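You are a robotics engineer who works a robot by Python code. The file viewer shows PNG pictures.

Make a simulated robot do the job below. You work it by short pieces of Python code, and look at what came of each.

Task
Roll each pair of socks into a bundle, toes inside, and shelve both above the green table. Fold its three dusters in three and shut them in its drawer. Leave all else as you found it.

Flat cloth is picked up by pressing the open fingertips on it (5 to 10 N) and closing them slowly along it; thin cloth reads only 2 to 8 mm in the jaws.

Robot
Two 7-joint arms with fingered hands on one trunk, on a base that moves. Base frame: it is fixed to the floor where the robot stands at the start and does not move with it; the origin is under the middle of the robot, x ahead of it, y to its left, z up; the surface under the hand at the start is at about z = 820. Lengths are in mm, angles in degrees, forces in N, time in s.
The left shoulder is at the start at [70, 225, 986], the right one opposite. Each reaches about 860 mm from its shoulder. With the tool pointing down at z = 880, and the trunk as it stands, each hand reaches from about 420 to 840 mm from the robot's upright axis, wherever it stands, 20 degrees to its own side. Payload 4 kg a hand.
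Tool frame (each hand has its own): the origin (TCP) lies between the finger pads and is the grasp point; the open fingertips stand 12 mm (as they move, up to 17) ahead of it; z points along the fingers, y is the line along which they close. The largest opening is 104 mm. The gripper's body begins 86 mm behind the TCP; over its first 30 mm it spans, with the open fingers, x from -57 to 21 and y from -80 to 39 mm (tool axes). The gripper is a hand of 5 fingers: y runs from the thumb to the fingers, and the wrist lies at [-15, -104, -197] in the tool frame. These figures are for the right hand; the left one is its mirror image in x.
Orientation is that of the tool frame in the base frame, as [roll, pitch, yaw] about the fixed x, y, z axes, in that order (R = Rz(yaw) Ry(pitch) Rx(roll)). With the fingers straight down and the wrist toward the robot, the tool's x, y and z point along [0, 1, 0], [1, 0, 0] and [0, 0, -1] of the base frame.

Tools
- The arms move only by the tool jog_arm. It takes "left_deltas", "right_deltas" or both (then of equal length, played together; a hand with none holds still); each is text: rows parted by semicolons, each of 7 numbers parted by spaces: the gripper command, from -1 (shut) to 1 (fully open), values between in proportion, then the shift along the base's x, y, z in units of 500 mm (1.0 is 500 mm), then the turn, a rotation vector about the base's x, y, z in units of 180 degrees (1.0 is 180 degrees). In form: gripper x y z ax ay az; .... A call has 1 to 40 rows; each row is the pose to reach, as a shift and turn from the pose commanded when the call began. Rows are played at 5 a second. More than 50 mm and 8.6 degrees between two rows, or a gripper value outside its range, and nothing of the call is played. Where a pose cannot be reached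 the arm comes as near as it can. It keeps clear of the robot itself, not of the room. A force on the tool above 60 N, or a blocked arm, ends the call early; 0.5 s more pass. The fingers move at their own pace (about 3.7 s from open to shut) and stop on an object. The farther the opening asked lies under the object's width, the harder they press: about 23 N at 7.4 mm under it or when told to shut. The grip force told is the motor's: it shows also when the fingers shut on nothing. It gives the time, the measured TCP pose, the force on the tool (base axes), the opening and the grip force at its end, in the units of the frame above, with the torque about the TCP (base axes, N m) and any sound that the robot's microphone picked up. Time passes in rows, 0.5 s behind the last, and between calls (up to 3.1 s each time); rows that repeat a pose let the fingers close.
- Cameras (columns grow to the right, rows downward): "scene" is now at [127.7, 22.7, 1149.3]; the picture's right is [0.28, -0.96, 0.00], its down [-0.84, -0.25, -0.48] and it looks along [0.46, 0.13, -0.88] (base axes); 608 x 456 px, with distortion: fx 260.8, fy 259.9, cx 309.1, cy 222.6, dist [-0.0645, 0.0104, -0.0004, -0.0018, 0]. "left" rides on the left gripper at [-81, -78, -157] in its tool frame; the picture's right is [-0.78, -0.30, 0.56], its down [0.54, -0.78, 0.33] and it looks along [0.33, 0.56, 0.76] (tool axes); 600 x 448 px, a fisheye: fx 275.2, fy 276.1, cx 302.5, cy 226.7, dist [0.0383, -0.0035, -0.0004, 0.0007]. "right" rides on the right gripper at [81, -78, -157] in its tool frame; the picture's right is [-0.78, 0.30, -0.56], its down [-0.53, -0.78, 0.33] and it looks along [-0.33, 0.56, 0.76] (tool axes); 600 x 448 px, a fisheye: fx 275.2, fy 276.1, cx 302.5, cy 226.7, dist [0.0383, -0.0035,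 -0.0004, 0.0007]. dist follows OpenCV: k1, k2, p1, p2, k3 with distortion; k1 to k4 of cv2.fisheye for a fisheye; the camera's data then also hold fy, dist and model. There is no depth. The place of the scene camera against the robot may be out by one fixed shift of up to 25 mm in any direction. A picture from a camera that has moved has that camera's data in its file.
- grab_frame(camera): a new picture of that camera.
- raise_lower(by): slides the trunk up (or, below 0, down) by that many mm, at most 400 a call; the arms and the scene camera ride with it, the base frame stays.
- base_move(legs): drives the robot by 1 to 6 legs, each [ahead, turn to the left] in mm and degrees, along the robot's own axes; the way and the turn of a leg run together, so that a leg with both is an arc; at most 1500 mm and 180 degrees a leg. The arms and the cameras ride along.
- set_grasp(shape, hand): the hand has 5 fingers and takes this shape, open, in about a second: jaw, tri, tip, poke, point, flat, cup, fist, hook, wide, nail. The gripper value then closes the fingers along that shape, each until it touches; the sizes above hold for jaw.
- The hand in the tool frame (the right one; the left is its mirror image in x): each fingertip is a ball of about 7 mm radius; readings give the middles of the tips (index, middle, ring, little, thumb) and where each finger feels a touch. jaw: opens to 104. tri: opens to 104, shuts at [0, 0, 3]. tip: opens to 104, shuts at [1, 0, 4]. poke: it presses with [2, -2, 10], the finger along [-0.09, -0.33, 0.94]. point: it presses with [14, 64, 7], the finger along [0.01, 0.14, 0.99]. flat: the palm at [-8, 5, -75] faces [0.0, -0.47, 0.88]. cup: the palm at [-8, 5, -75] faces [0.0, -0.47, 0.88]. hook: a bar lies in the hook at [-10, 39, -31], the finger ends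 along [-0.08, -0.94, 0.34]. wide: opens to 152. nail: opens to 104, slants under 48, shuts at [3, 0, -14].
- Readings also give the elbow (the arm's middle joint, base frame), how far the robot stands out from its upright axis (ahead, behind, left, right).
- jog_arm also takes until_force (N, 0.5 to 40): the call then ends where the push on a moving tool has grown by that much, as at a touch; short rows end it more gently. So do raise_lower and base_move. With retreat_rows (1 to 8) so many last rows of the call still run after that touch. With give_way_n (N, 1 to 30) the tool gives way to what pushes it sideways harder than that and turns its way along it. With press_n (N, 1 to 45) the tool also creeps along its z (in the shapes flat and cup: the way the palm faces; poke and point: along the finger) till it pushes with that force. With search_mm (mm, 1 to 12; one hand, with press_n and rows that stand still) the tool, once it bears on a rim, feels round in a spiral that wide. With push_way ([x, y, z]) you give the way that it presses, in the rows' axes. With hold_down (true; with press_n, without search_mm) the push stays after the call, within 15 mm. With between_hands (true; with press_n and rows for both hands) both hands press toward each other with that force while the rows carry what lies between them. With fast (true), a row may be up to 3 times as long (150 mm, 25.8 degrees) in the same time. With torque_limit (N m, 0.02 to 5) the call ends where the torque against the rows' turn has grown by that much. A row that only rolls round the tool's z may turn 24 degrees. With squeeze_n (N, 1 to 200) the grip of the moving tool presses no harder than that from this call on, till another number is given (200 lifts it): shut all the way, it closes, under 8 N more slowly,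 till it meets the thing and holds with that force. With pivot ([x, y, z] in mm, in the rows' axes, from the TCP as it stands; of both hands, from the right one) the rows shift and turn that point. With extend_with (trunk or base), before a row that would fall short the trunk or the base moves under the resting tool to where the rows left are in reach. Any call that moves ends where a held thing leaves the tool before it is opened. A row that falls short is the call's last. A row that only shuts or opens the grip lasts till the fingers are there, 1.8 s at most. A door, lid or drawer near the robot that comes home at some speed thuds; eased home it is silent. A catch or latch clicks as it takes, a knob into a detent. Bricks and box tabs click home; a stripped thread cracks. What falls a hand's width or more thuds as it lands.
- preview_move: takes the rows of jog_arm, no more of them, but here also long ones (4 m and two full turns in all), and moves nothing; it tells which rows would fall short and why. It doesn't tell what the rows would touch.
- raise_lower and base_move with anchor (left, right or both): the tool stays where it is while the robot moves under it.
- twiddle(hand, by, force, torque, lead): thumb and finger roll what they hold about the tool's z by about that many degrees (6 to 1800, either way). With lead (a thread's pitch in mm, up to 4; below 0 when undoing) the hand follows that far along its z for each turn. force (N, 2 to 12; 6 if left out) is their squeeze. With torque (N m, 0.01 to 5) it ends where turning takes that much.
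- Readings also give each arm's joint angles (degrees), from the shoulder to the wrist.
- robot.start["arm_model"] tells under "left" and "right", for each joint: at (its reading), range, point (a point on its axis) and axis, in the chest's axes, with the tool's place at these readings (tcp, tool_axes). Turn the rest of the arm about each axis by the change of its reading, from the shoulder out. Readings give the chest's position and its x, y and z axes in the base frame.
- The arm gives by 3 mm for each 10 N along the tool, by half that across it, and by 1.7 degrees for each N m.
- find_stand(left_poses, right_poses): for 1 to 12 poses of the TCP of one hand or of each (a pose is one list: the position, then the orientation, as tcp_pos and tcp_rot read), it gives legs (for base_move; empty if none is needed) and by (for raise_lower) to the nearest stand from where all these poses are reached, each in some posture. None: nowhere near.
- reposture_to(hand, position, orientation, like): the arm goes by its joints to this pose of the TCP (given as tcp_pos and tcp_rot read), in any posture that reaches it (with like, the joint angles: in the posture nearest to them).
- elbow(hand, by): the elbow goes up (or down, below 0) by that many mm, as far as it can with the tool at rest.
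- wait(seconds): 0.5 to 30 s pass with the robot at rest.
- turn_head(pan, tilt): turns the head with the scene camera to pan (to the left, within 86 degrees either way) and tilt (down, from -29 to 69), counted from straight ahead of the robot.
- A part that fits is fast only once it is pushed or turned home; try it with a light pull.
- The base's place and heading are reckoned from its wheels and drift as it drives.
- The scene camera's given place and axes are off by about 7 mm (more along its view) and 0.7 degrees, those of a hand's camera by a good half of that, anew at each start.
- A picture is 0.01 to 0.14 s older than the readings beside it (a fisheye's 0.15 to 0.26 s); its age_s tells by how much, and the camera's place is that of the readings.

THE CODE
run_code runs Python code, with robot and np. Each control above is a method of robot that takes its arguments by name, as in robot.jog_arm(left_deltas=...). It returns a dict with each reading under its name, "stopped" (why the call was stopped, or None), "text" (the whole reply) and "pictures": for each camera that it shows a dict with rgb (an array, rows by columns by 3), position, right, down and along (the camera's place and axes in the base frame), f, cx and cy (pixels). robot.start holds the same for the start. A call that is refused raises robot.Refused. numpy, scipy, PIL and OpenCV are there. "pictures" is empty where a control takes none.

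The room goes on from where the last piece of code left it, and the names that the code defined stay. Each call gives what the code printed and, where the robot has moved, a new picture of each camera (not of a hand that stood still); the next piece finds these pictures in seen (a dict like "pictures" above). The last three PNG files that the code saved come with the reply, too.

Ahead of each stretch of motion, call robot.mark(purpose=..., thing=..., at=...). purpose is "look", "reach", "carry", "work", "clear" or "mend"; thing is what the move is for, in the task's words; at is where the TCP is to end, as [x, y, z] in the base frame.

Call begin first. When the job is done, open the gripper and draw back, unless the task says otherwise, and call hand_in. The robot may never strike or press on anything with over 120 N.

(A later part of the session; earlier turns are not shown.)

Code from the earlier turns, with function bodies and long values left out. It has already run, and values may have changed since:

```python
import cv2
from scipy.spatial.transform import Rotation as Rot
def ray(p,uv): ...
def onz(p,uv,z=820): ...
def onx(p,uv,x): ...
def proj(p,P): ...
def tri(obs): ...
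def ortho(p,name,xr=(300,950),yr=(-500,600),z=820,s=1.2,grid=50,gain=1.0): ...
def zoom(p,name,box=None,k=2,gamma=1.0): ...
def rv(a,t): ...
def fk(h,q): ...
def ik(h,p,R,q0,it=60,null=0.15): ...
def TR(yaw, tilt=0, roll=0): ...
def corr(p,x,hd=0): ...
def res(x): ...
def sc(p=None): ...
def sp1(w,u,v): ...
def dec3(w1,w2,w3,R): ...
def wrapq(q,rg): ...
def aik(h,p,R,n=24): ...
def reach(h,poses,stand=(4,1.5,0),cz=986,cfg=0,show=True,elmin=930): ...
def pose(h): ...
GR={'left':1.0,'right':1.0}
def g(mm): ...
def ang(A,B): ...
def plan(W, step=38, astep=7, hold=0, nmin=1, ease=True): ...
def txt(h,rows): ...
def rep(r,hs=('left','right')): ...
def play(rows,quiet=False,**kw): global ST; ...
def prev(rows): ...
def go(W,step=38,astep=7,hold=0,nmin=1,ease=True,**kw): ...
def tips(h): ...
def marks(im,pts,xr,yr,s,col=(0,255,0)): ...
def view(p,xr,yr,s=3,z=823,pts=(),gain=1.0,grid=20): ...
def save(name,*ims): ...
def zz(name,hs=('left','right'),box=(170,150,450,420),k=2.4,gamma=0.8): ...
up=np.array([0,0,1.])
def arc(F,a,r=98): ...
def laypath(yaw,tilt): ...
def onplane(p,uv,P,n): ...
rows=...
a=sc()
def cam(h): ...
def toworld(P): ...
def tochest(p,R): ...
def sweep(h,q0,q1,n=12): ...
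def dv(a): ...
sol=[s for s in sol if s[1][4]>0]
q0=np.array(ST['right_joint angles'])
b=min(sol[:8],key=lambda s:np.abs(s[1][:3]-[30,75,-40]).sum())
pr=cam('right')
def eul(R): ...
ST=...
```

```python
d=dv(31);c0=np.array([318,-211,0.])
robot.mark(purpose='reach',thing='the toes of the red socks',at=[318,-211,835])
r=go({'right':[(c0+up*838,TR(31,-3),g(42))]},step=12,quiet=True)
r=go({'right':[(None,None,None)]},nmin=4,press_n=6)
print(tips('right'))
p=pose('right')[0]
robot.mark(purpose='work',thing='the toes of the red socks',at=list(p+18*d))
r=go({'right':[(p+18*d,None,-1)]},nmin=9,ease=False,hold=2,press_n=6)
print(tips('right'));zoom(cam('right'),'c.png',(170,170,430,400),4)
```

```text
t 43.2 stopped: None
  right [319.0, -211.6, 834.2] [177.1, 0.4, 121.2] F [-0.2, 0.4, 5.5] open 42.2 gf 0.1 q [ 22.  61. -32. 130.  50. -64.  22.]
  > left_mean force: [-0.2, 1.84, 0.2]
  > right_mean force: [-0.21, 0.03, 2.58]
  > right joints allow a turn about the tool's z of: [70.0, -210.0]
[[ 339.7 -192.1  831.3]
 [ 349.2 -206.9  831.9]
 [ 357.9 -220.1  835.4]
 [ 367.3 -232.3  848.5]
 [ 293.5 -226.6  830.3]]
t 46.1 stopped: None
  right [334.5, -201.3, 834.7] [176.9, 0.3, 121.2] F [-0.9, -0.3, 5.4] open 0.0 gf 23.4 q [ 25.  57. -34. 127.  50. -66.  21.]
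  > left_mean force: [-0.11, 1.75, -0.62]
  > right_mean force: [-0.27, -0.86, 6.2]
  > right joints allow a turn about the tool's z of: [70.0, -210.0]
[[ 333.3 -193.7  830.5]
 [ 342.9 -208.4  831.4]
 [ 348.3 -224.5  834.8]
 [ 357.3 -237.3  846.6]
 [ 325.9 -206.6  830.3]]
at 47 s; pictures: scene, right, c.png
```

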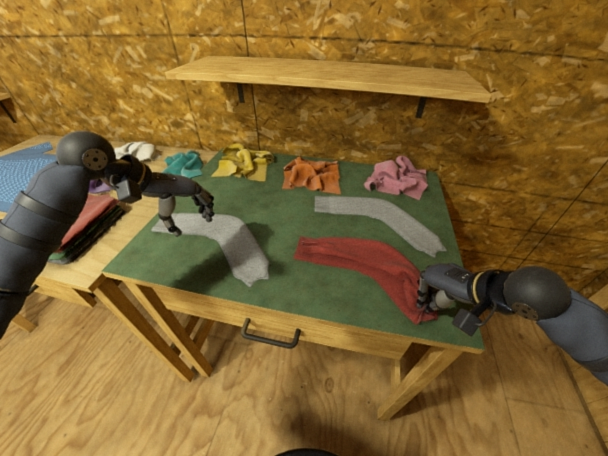

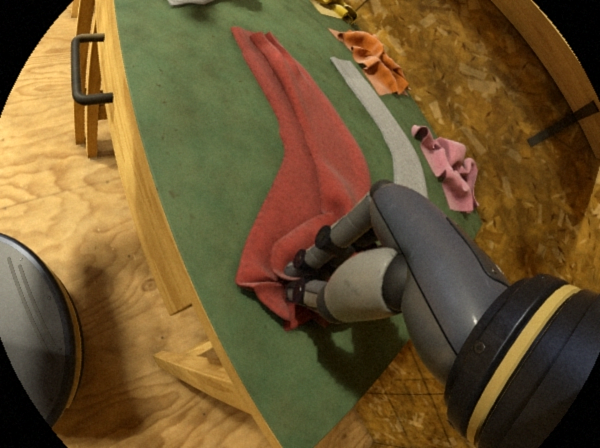

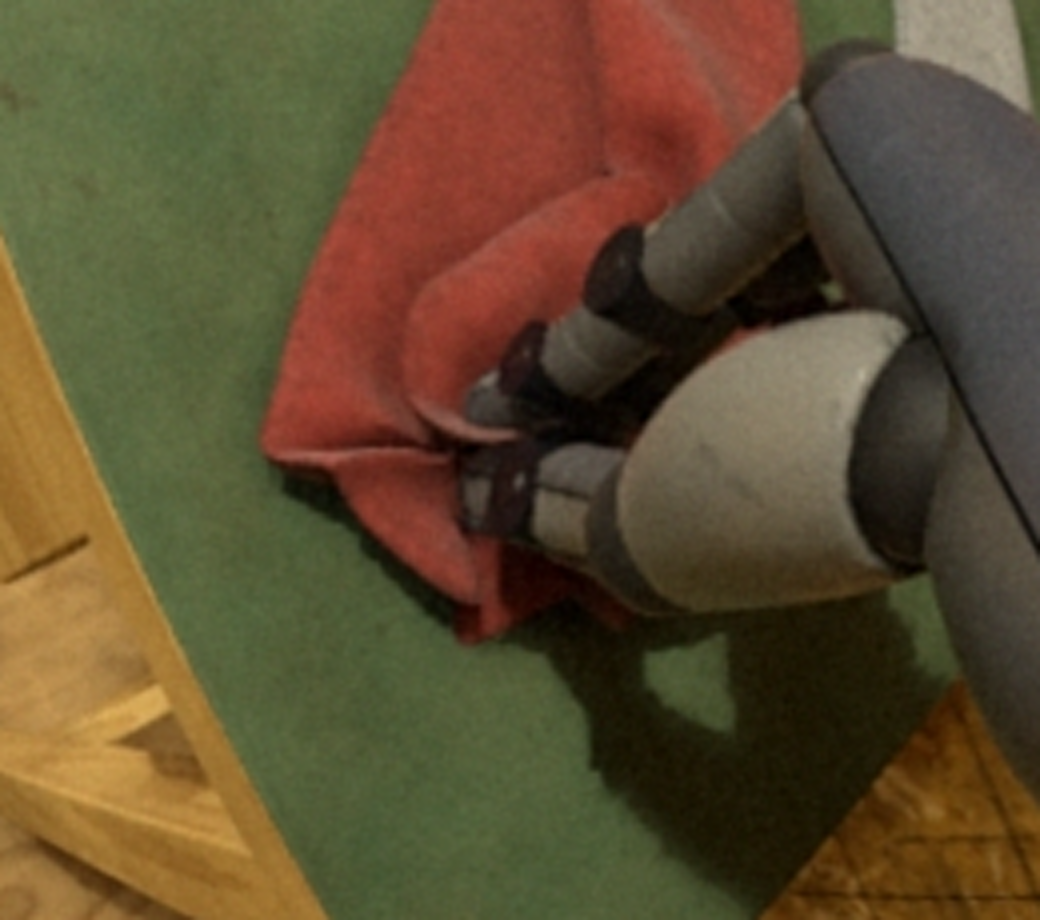

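```python
p=pose('right')[0]
robot.mark(purpose='work',thing='the toes of the red socks',at=list(p+20*d+up*38))
r=go({'right':[(p+4*d+up*20,TR(31,8),None),(p+20*d+up*38,TR(31,28),None)]},step=15)
def look(hs=('right',),box=(130,150,430,420),k=3,sbox=None,name='c.png',gamma=0.8):
    ims=[]
    for h in hs:
        im=cam(h)['rgb'][box[1]:box[3],box[0]:box[2]];ims.append((255*(cv2.resize(np.ascontiguousarray(im),None,fx=k,fy=k,interpolation=cv2.INTER_CUBIC)/255.)**gamma).astype(np.uint8))
    if sbox is not None:
        a=sc();u,v=proj(a,sbox)[0].astype(int);u=np.clip(u,60,548);v=np.clip(v,60,396);im=a['rgb'][v-60:v+60,u-60:u+60]
        ims.append((255*(cv2.resize(np.ascontiguousarray(im),None,fx=5,fy=5,interpolation=cv2.INTER_CUBIC)/255.)**gamma).astype(np.uint8))
    save(name,*ims)
look(sbox=pose('right')[0])
```

```text
t 49.3 stopped: None
  right [351.1, -191.2, 869.4] [-151.6, -0.2, 121.1] F [-2.2, -0.8, -0.8] open 0.0 gf 22.9 q [  55.   39.  -48.  105.   64. -104.   20.]
  > right joints allow a turn about the tool's z of: [150.0, -130.0]
at 49 s; pictures: scene, right, c.png
```

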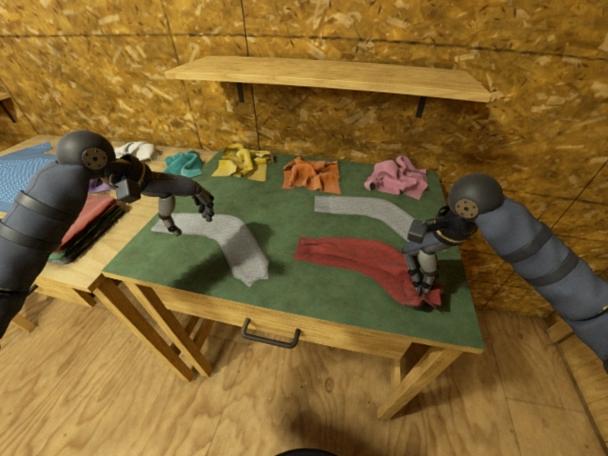

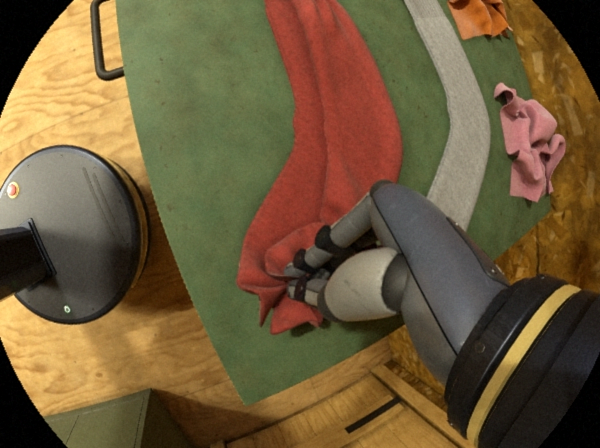

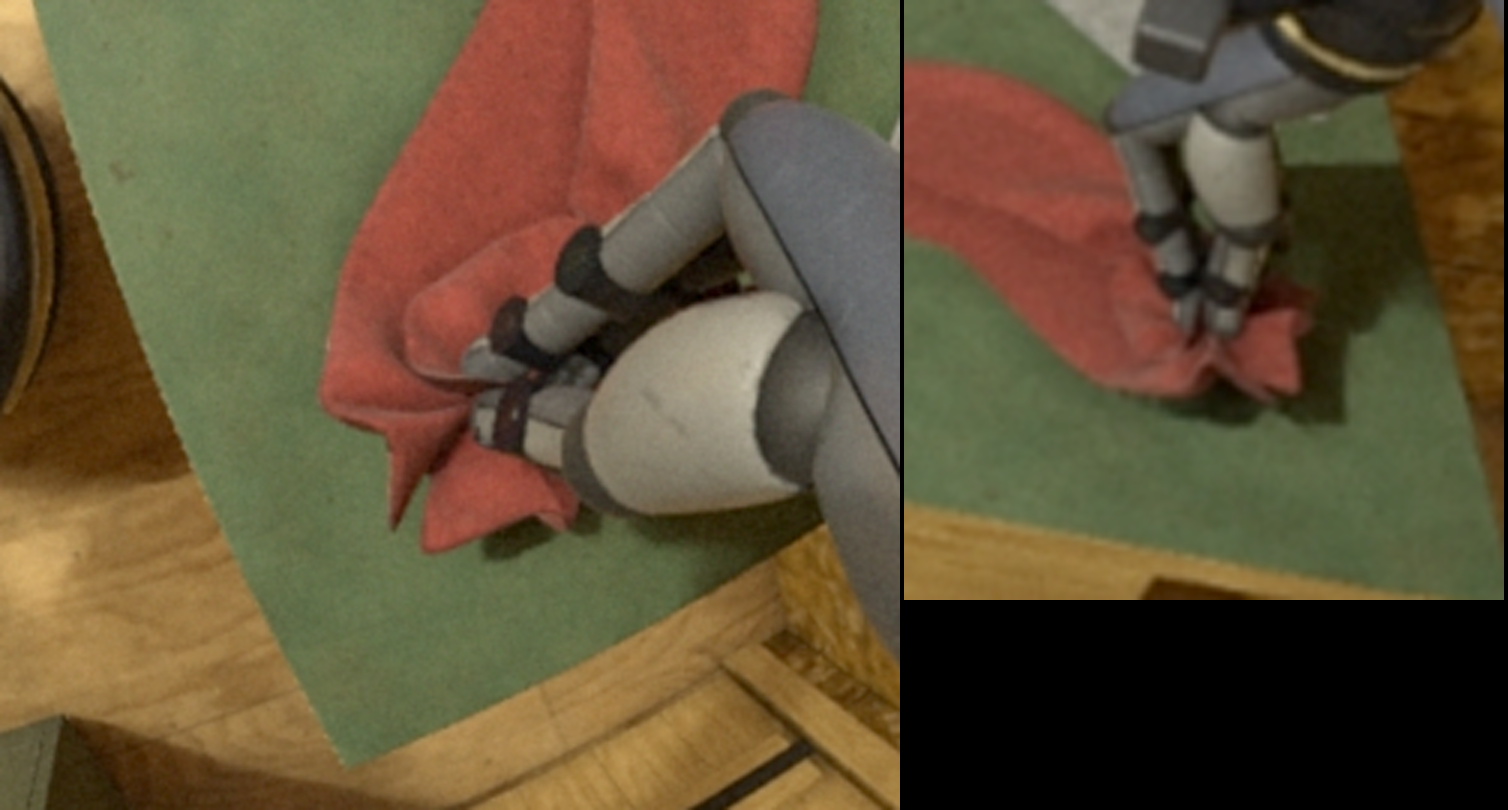

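```python
p0=np.array([334.5,-201.3,0])
rows=plan({'right':[(p0+50*d+up*872,TR(31,42),None),(p0+72*d+up*862,TR(31,52),None),(p0+76*d+up*848,TR(31,55),None)]},step=15,astep=6)
pv=prev(rows)
if 'every row' in pv['text']:
    robot.mark(purpose='work',thing='the toes of the red socks',at=list(p0+76*d+up*848))
    r=play(rows);look(sbox=pose('right')[0])
```

```text
7 rows: every row is in reach
right fingertips at the last pose, as now bent (base frame): [[395.0, -157.0, 844.0], [404.0, -173.0, 844.0], [413.0, -186.0, 849.0], [431.0, -194.0, 854.0], [394.0, -167.0, 852.0]]
t 51.2 stopped: None
  right [399.3, -162.8, 848.4] [-125.1, 0.2, 121.0] F [-0.5, -0.5, 2.2] open 0.0 gf 23.3 q [  76.   20.  -79.   63.   80. -107.   12.]
  > right joints allow a turn about the tool's z of: [90.0, -50.0]
at 51 s; pictures: scene, right, c.png
```

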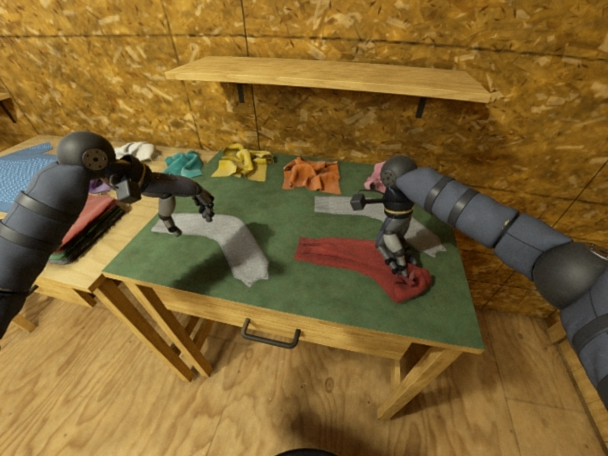

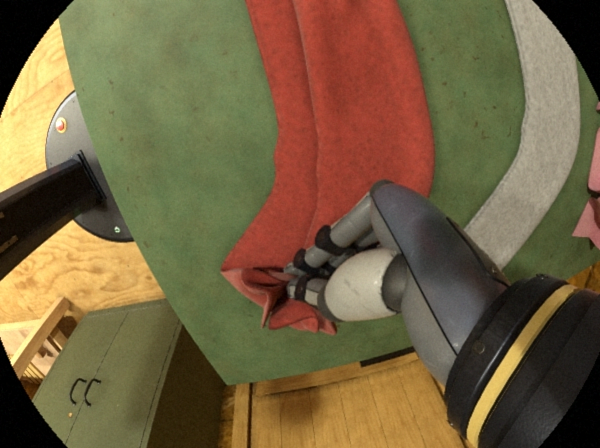

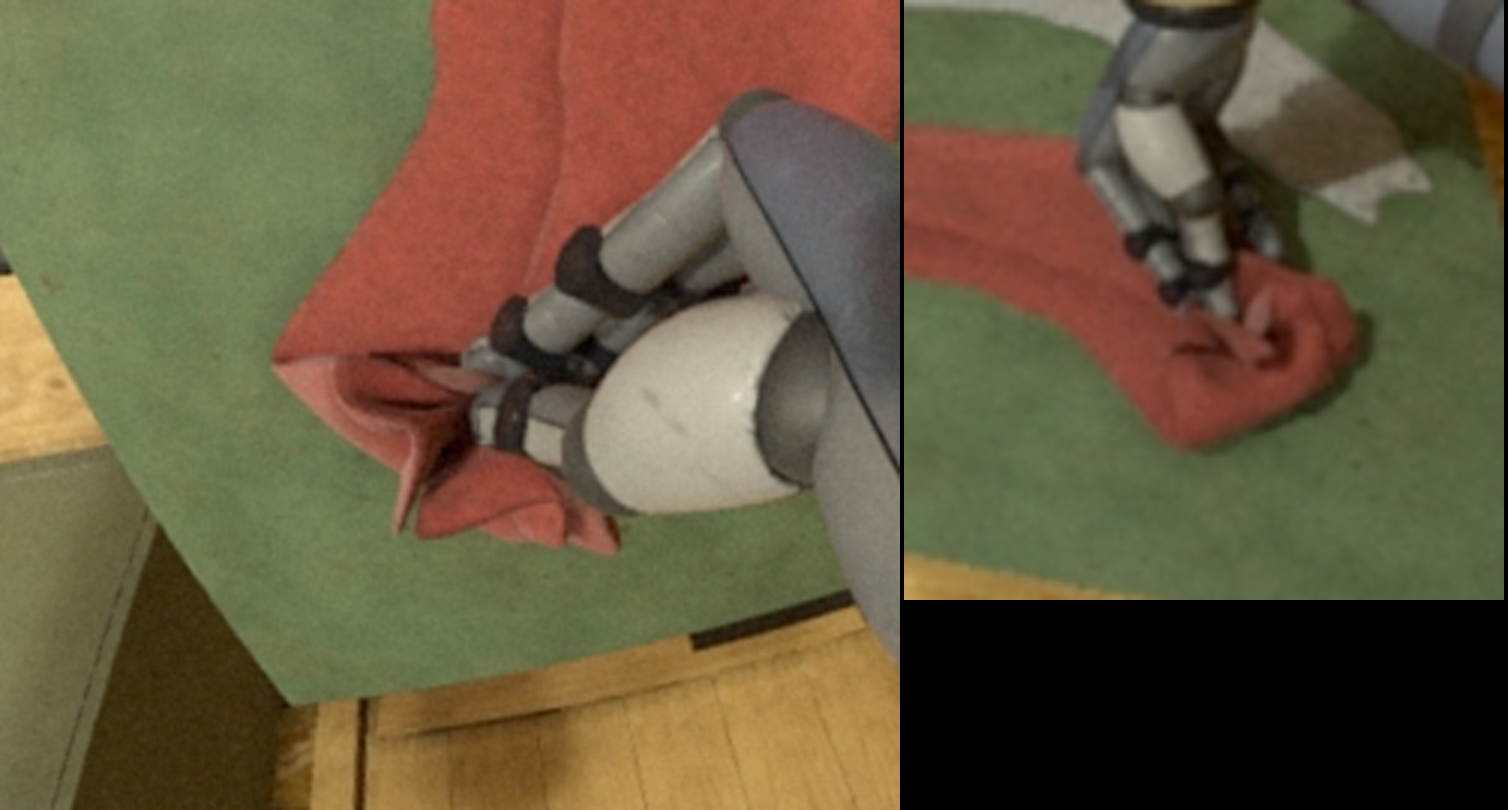

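```python
a=sc();pr=cam('right')
save('a.png',view(a,(280,560),(-280,0),s=2.5,z=832,grid=20,pts=tips('right')[[0,4]]),view(pr,(280,560),(-280,0),s=2.5,z=832,grid=20))
```

```text
at 51 s; pictures: a.png
```

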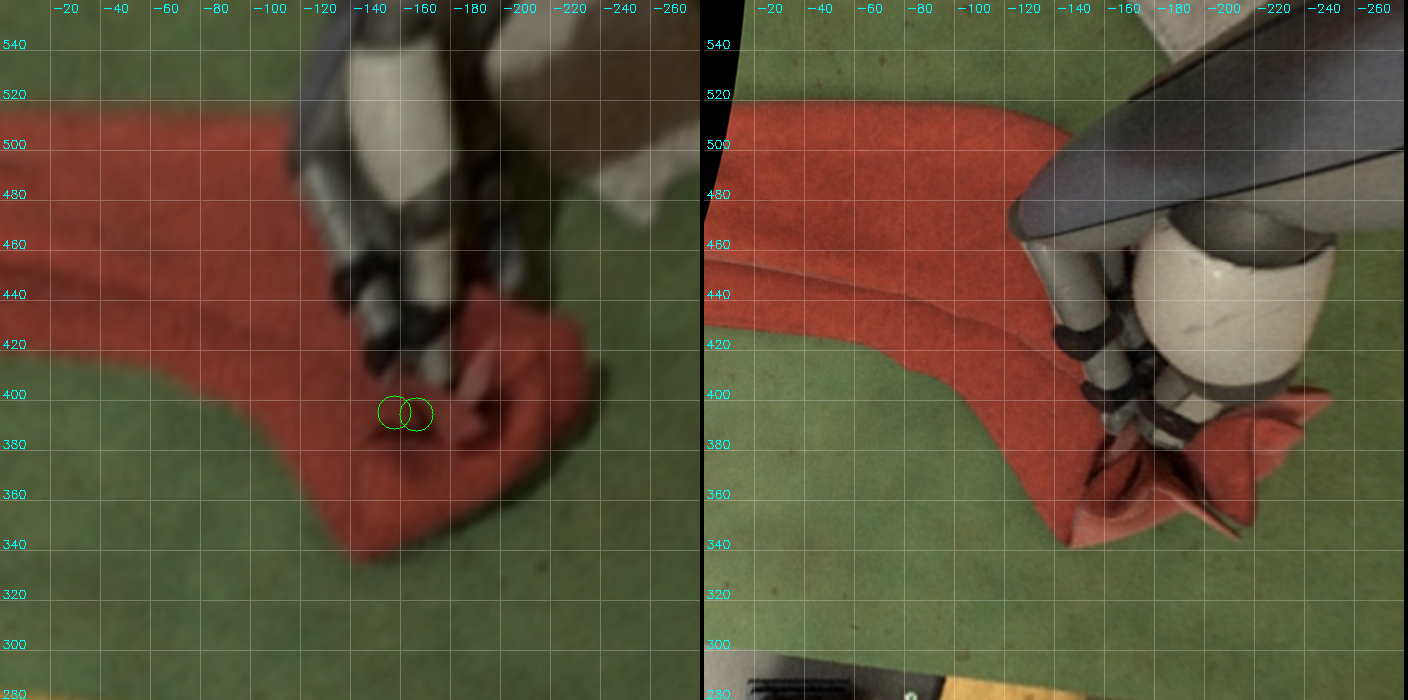

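```python
p,R=pose('right')
robot.mark(purpose='clear',thing='the toes of the red socks',at=[385,-170,900])
p1=p-11*R[:,1]
rows=plan({'right':[(p1,None,g(24))]},nmin=5,ease=False)
r2=plan({'right':[(p1,None,g(24)),(p1+22*d+up*8,TR(31,50),g(30)),(p1+25*d+up*42,TR(31,30),g(42)),(p1-10*d+up*48,TR(31,0),g(56))]},step=20)
rows['right']+=r2['right'][1:]
r=play(rows);look(sbox=p)
a=sc();pr=cam('right')
save('a.png',view(a,(280,560),(-280,0),s=2.5,z=832,grid=20),view(pr,(280,560),(-280,0),s=2.5,z=832,grid=20))
```

```text
t 54.5 stopped: None
  right [385.9, -170.7, 905.7] [179.8, -0.3, 121.0] F [1.6, 1.6, 0.3] open 55.1 gf 0.1 q [ 69.  57. -69. 118.  64. -65.  31.]
  > right joints allow a turn about the tool's z of: [140.0, -190.0]
at 55 s; pictures: scene, right, c.png, a.png
```

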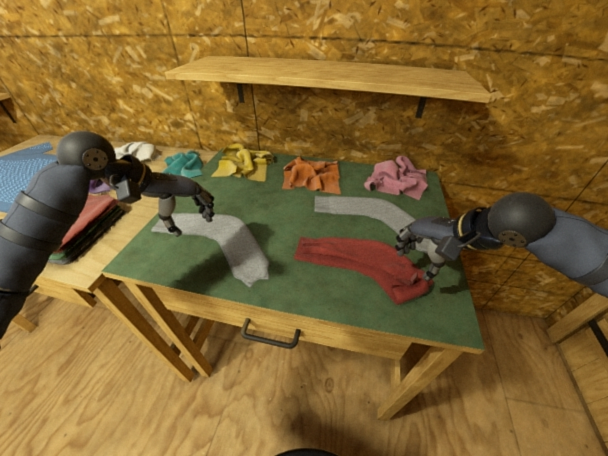

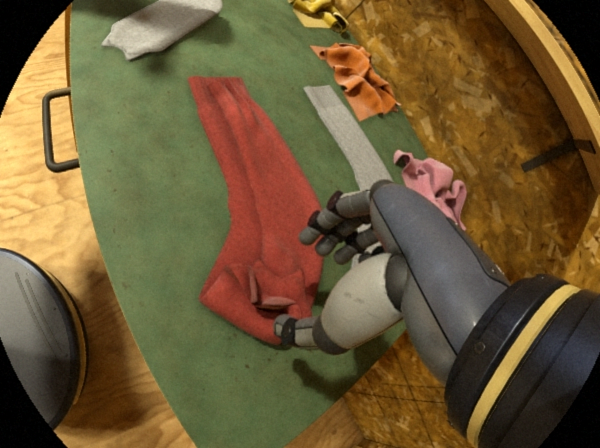

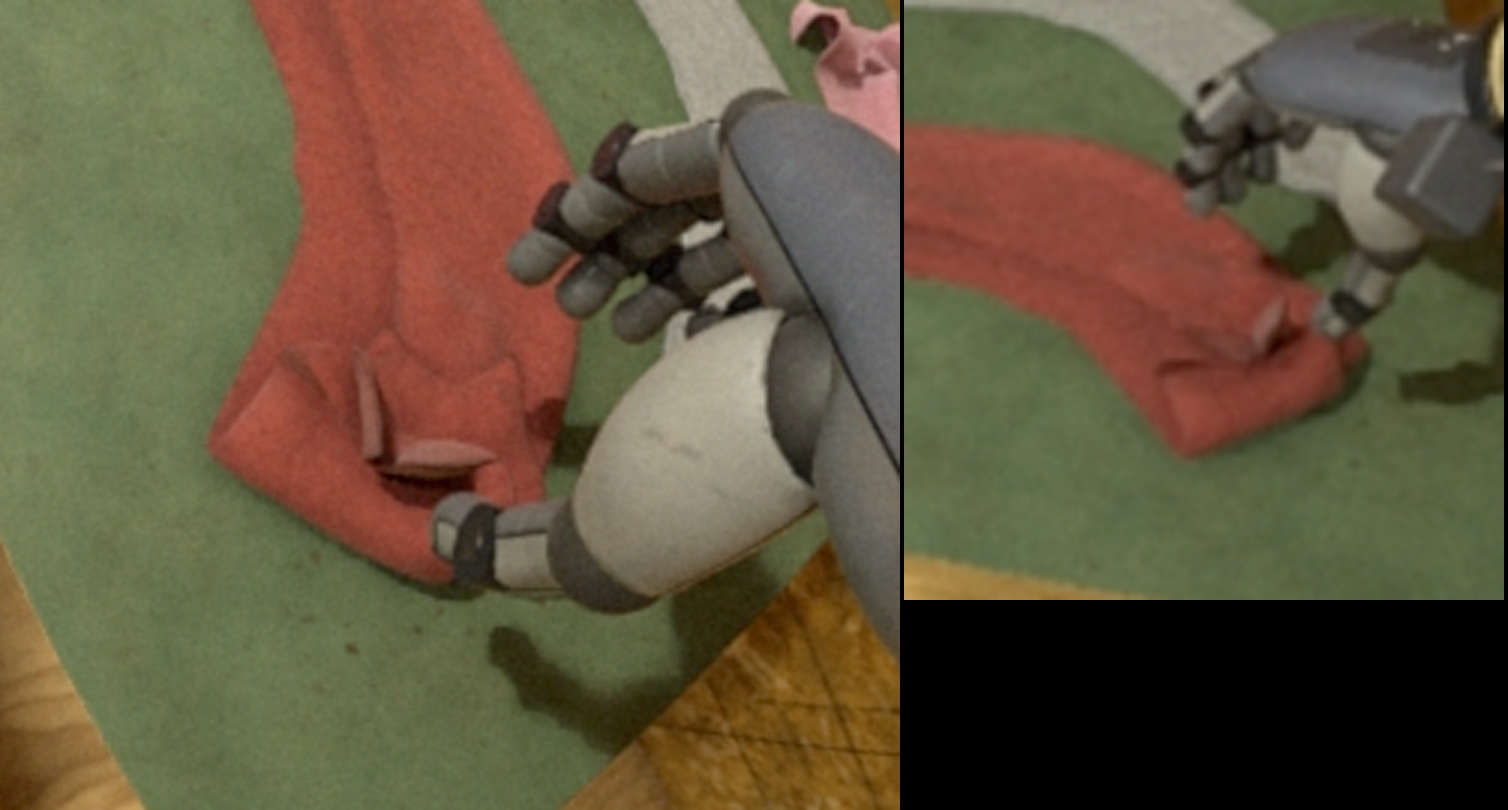

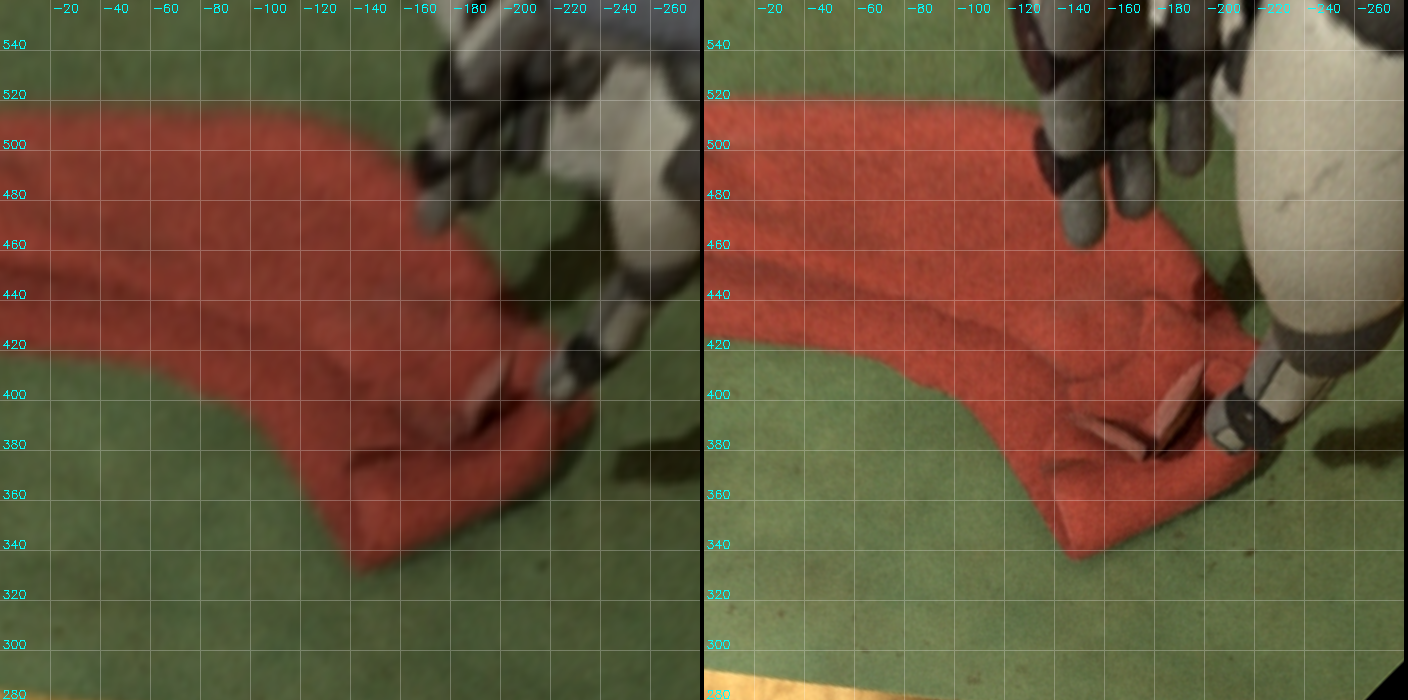

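```python
def tp(T,F,h='right'):
    # pose from thumb-tip and finger-tip middles
    T=np.array(T,float);F=np.array(F,float);v=F-T;sep=np.linalg.norm(v)
    R=TR(np.degrees(np.arctan2(v[1],v[0])),-np.degrees(np.arcsin(v[2]/sep)))
    return ((T+F)/2-3.4*R[:,2],R,g(sep-14.5))
def frame(c,yaw):
    d=dv(yaw);n=dv(yaw+90);c=np.array([c[0],c[1],0.])
    return lambda s,z,l=0: c+s*d+l*n+up*z
S=frame((365,-190),34)
robot.mark(purpose='reach',thing='the roll of red socks',at=list(S(13,836,4)))
r=go({'right':[tp(S(-42,858,4),S(14,868,4)),tp(S(-32,838,4),S(24,848,4)),tp(S(-15,828.5,4),S(40,837,4))]},step=16)
print(tips('right'));look(sbox=pose('right')[0])
```

```text
t 56.6 stopped: None
  right [372.3, -179.7, 836.7] [171.6, -0.1, 124.2] F [-2.6, -2.2, 2.1] open 42.2 gf 0.0 q [ 56.  64. -71. 121.  50. -46.  31.]
  > right_touch: [-, -, -, -, [2.9, -33.0, 11.9]]
  > right joints allow a turn about the tool's z of: [130.0, -200.0]
[[ 391.8 -159.3  837.1]
 [ 402.5 -173.9  837.1]
 [ 410.1 -187.   841. ]
 [ 419.2 -198.1  852.9]
 [ 348.1 -195.8  829. ]]
at 58 s; pictures: scene, right, c.png
```

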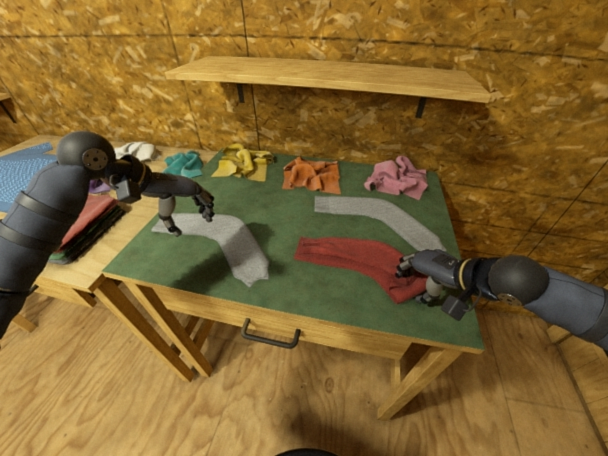

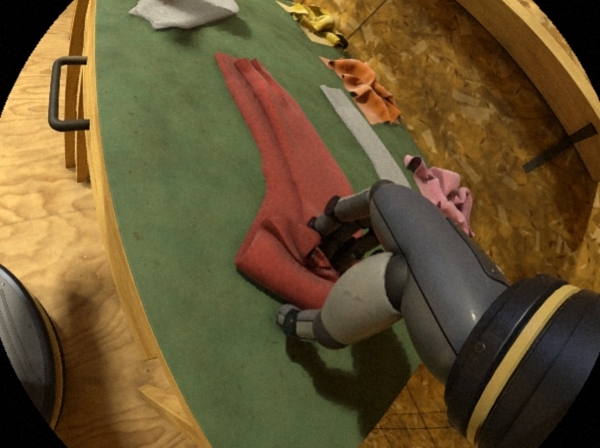

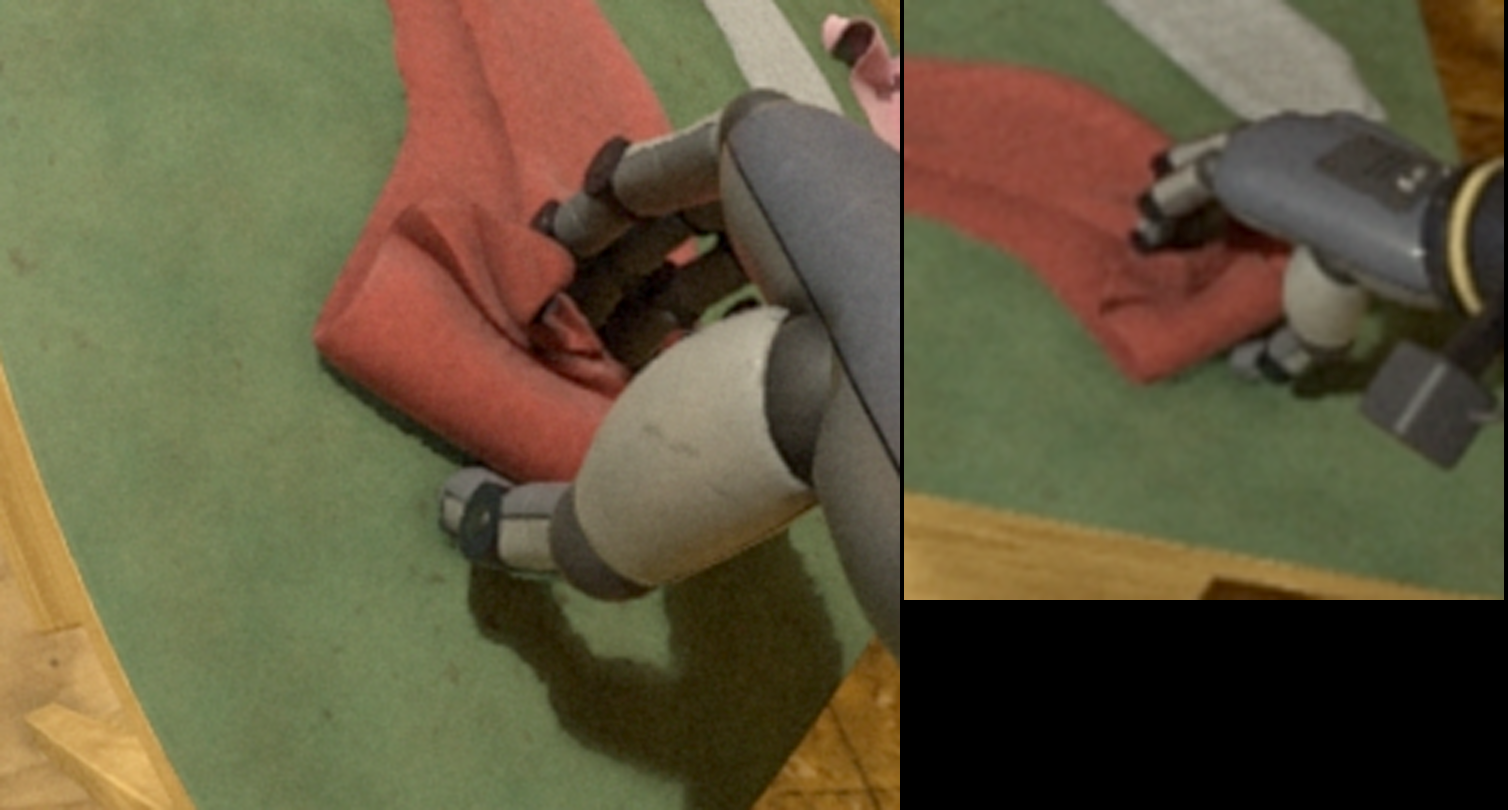

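```python
robot.mark(purpose='work',thing='the roll of red socks',at=list(S(30,836,4)))
w=[tp(S(s,829.5,4),S(40,836,4)) for s in (-5,5,14,21)]
w[-1]=(w[-1][0],w[-1][1],-1)
r=go({'right':w},step=2.6,ease=False,hold=2)
print(tips('right'));look(sbox=pose('right')[0])
```

```text
t 59.9 stopped: None
  right [386.8, -171.1, 835.5] [161.1, 0.2, 123.8] F [-0.3, -0.8, 2.5] open 11.8 gf 22.7 q [ 48.  64. -68. 121.  36. -35.  38.]
  > left_mean force: [0.46, 1.12, -0.44]
  > right_mean force: [-0.52, -0.79, 2.31]
  > right joints allow a turn about the tool's z of: [90.0, -10.0]
[[ 395.9 -157.4  836. ]
 [ 406.1 -171.   836.9]
 [ 411.7 -187.9  838.1]
 [ 416.1 -202.9  851. ]
 [ 382.2 -172.9  833.4]]
at 61 s; pictures: scene, right, c.png
```

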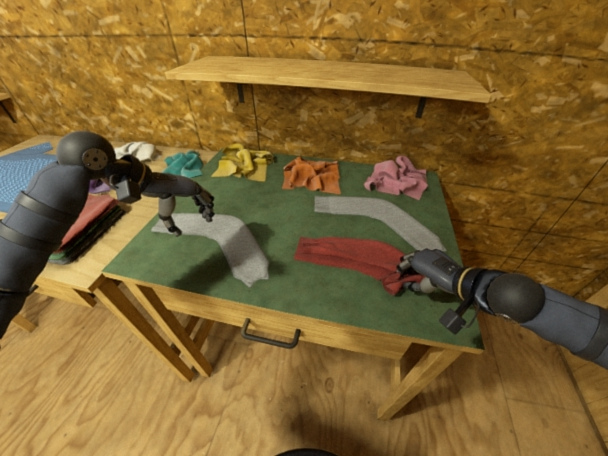

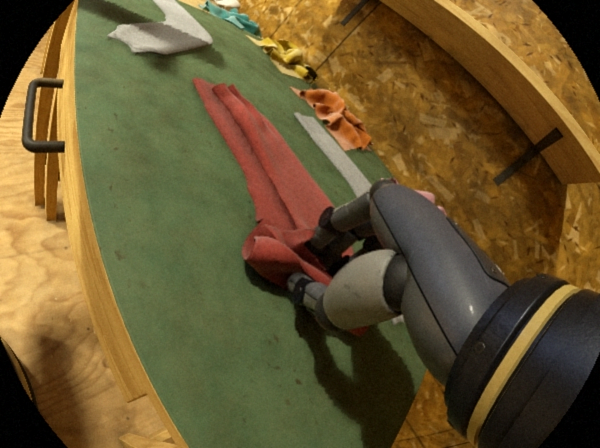

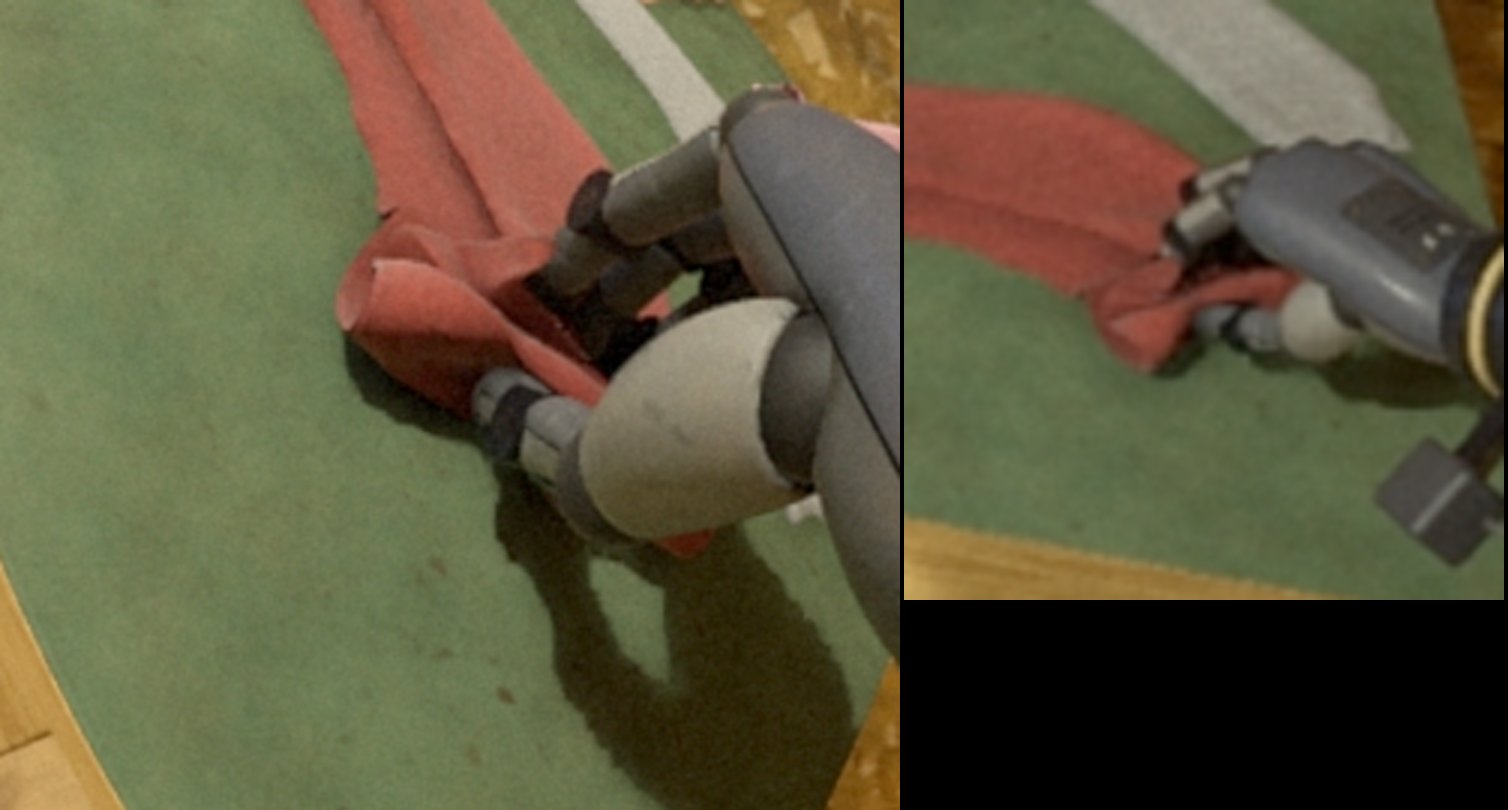

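```python
p=pose('right')[0]*[1,1,0]
e=p+50*dv(38)
rows=plan({'right':[(p+4*dv(34)+up*852,TR(35,2),None),(p+20*dv(36)+up*862,TR(41,26),None),(p+42*dv(38)+up*859,TR(49,47),None),(e+up*848,TR(52,55),None)]},step=15,astep=7)
pv=prev(rows)
if 'every row' in pv['text']:
    robot.mark(purpose='work',thing='the roll of red socks',at=list(e+up*848))
    r=play(rows);look(sbox=pose('right')[0])
    a=sc();pr=cam('right')
    save('a.png',view(a,(300,580),(-260,20),s=2.5,z=832,grid=20,pts=tips('right')[[0,4]]),view(pr,(300,580),(-260,20),s=2.5,z=832,grid=20))
```

```text
13 rows: every row is in reach
right fingertips at the last pose, as now bent (base frame): [[424.0, -132.0, 833.0], [438.0, -143.0, 834.0], [452.0, -153.0, 839.0], [470.0, -155.0, 847.0], [423.0, -141.0, 852.0]]
t 63.7 stopped: None
  right [426.8, -139.6, 848.1] [-125.0, 0.2, 142.1] F [-1.4, -1.0, 3.1] open 4.9 gf 22.6 q [  81.   11.  -87.   55.   79. -103.   -8.]
  > right joints allow a turn about the tool's z of: [110.0, -30.0]
at 67 s; pictures: scene, right, c.png, a.png
```

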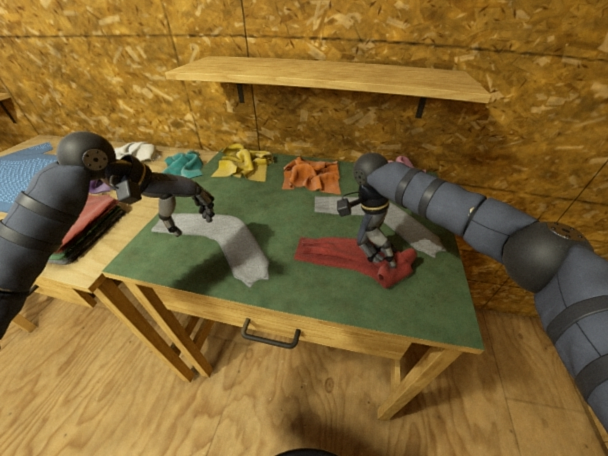

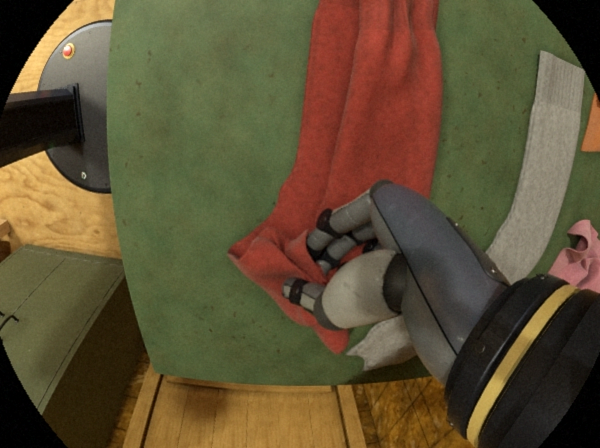

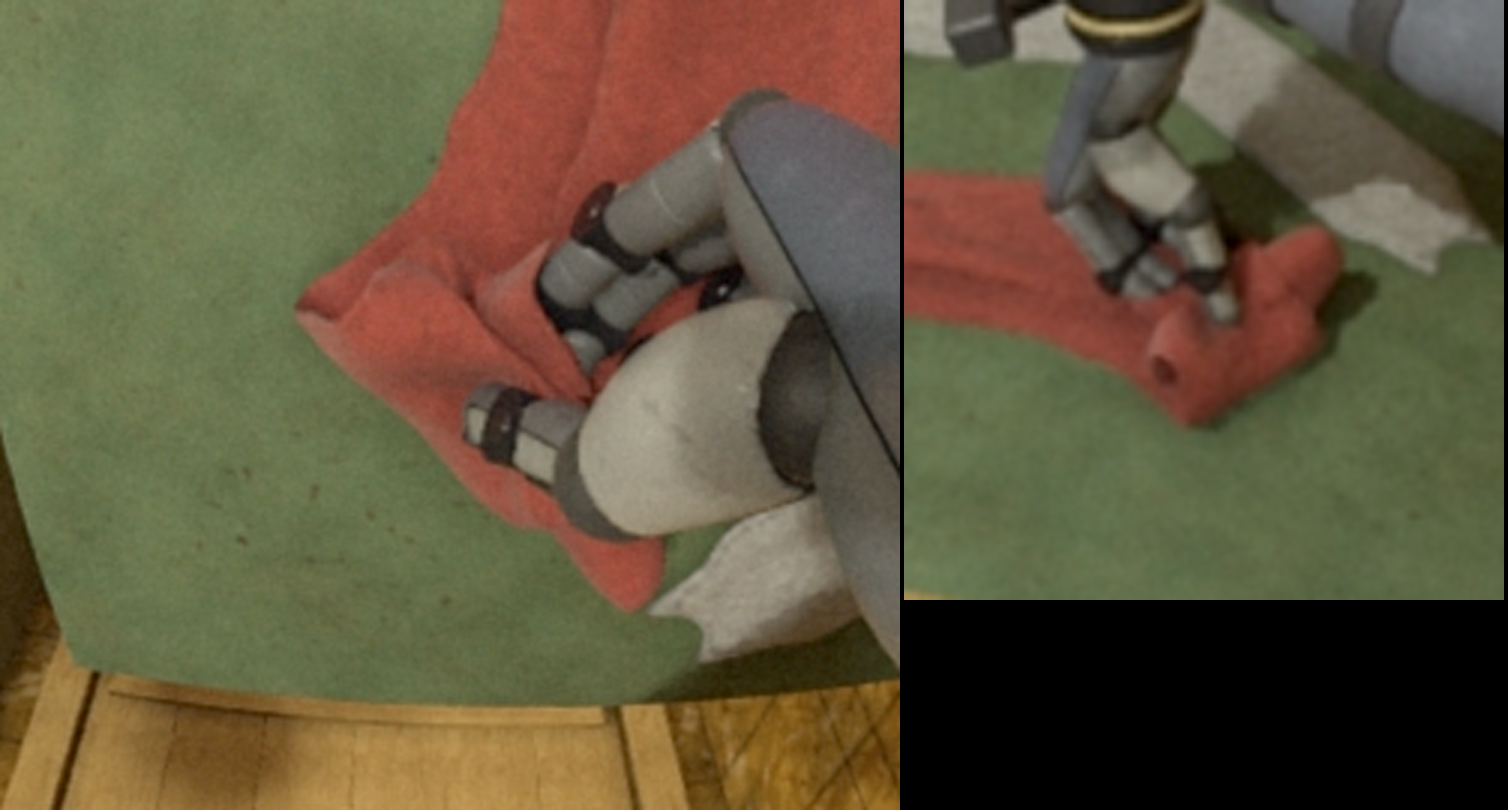

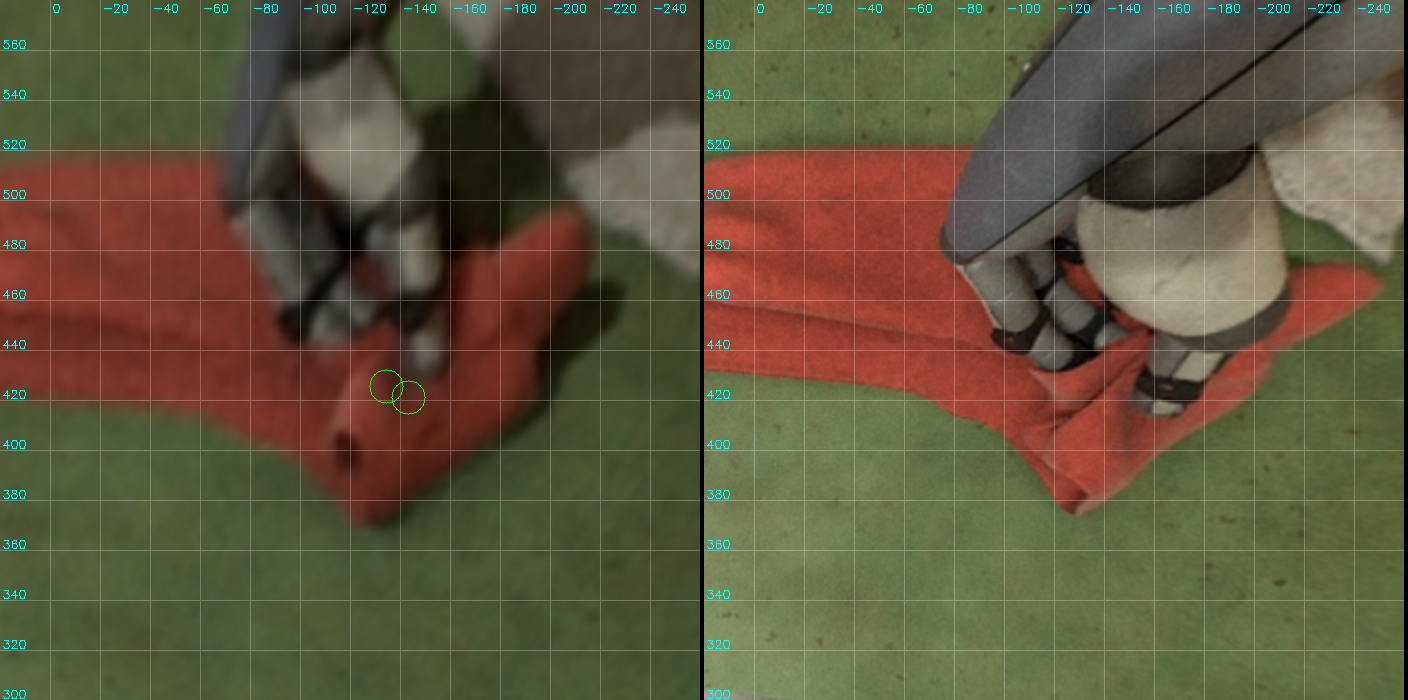

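```python
def tri2(*o,z=832): return tri([(p,proj(p,[*xy,z])[0]) for p,xy in o])
print(tri2((a,(497,-207)),(pr,(465,-252))),tri2((a,(371,-127)),(pr,(375,-128))),tri2((a,(410,-116)),(pr,(402,-121))))
print(tips('right'))
zoom(cam('left'),'b.png',(400,0,560,100),6,0.8)
```

```text
(array([ 449.6, -184. ,  882.5]), [0.2, 0.2]) (array([ 374. , -129. ,  828.5]), [1.0, 1.0]) (array([ 402.5, -114. ,  842.6]), [0.9, 0.9])
[[ 425.3 -134.4  837. ]
 [ 436.4 -145.1  839. ]
 [ 450.5 -154.5  844. ]
 [ 469.8 -154.8  850.1]
 [ 421.  -143.5  853.4]]
at 71 s; pictures: b.png
```

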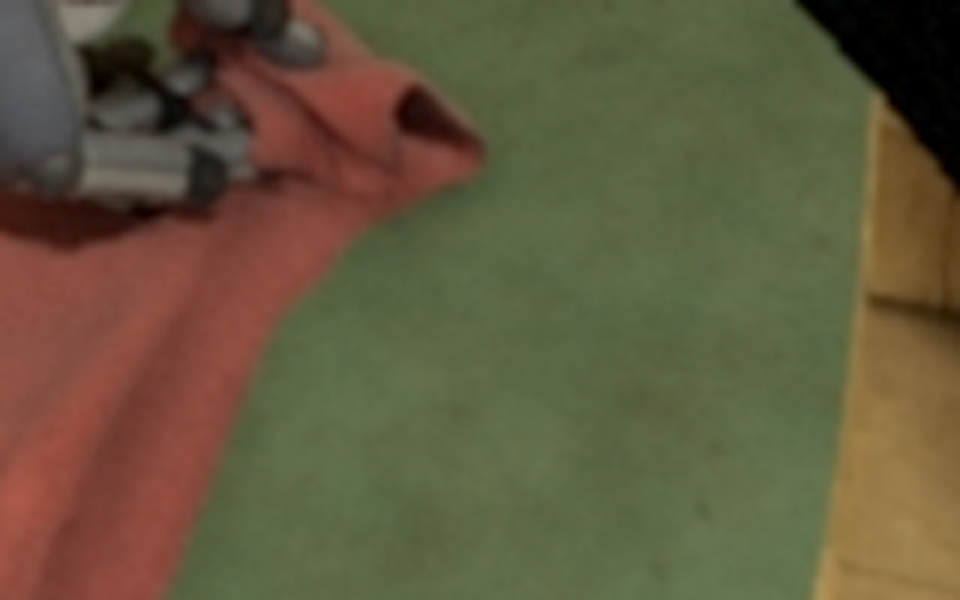

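```python
S=frame((423,-142),55)
w=[tp(S(6,853),S(22,839)),tp(S(10,850),S(38,841)),tp(S(12,848),S(54,845))]
robot.mark(purpose='clear',thing='the roll of red socks',at=[440,-120,895])
ra=plan({'right':w},step=4,astep=5,ease=False)['right']
w2=[w[-1],tp(S(10,870),S(58,868)),tp(S(-15,888),S(50,893))]
ST0=ST
def chain(h,*parts):
    # parts: (waypoints, kwargs); later parts start where earlier ones end
    global ST
    keep,kg=ST,GR[h];rows=[]
    for w,kw in parts:
        rr=plan({h:w},**kw)[h];rows+=rr;p,R,gg=rr[-1]
        ST=dict(ST);ST[h+'_tcp_pos']=p;ST[h+'_tcp_rot']=eul(R);GR[h]=gg
    ST=keep;GR[h]=kg
    return rows
rows=chain('right',(w,dict(step=4,astep=5,ease=False)),(w2[1:],dict(step=18)))
r=play({'right':rows});look(sbox=(430,-140,830))
def top(xr,yr,h='right',z=834,s=2.5,pts=()):
    global a,pr
    a=sc();pr=cam(h);save('a.png',view(a,xr,yr,s=s,z=z,grid=20,pts=pts),view(pr,xr,yr,s=s,z=z,grid=20,pts=pts))
top((300,580),(-260,20))
```

```text
t 74.7 stopped: None
  right [432.5, -128.5, 893.7] [175.6, -0.3, 145.1] F [1.6, 0.9, -0.7] open 49.8 gf 0.1 q [ 67.  48. -67. 101.  81. -58.  -7.]
  > right joints allow a turn about the tool's z of: [170.0, -160.0]
at 75 s; pictures: scene, right, c.png, a.png
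```

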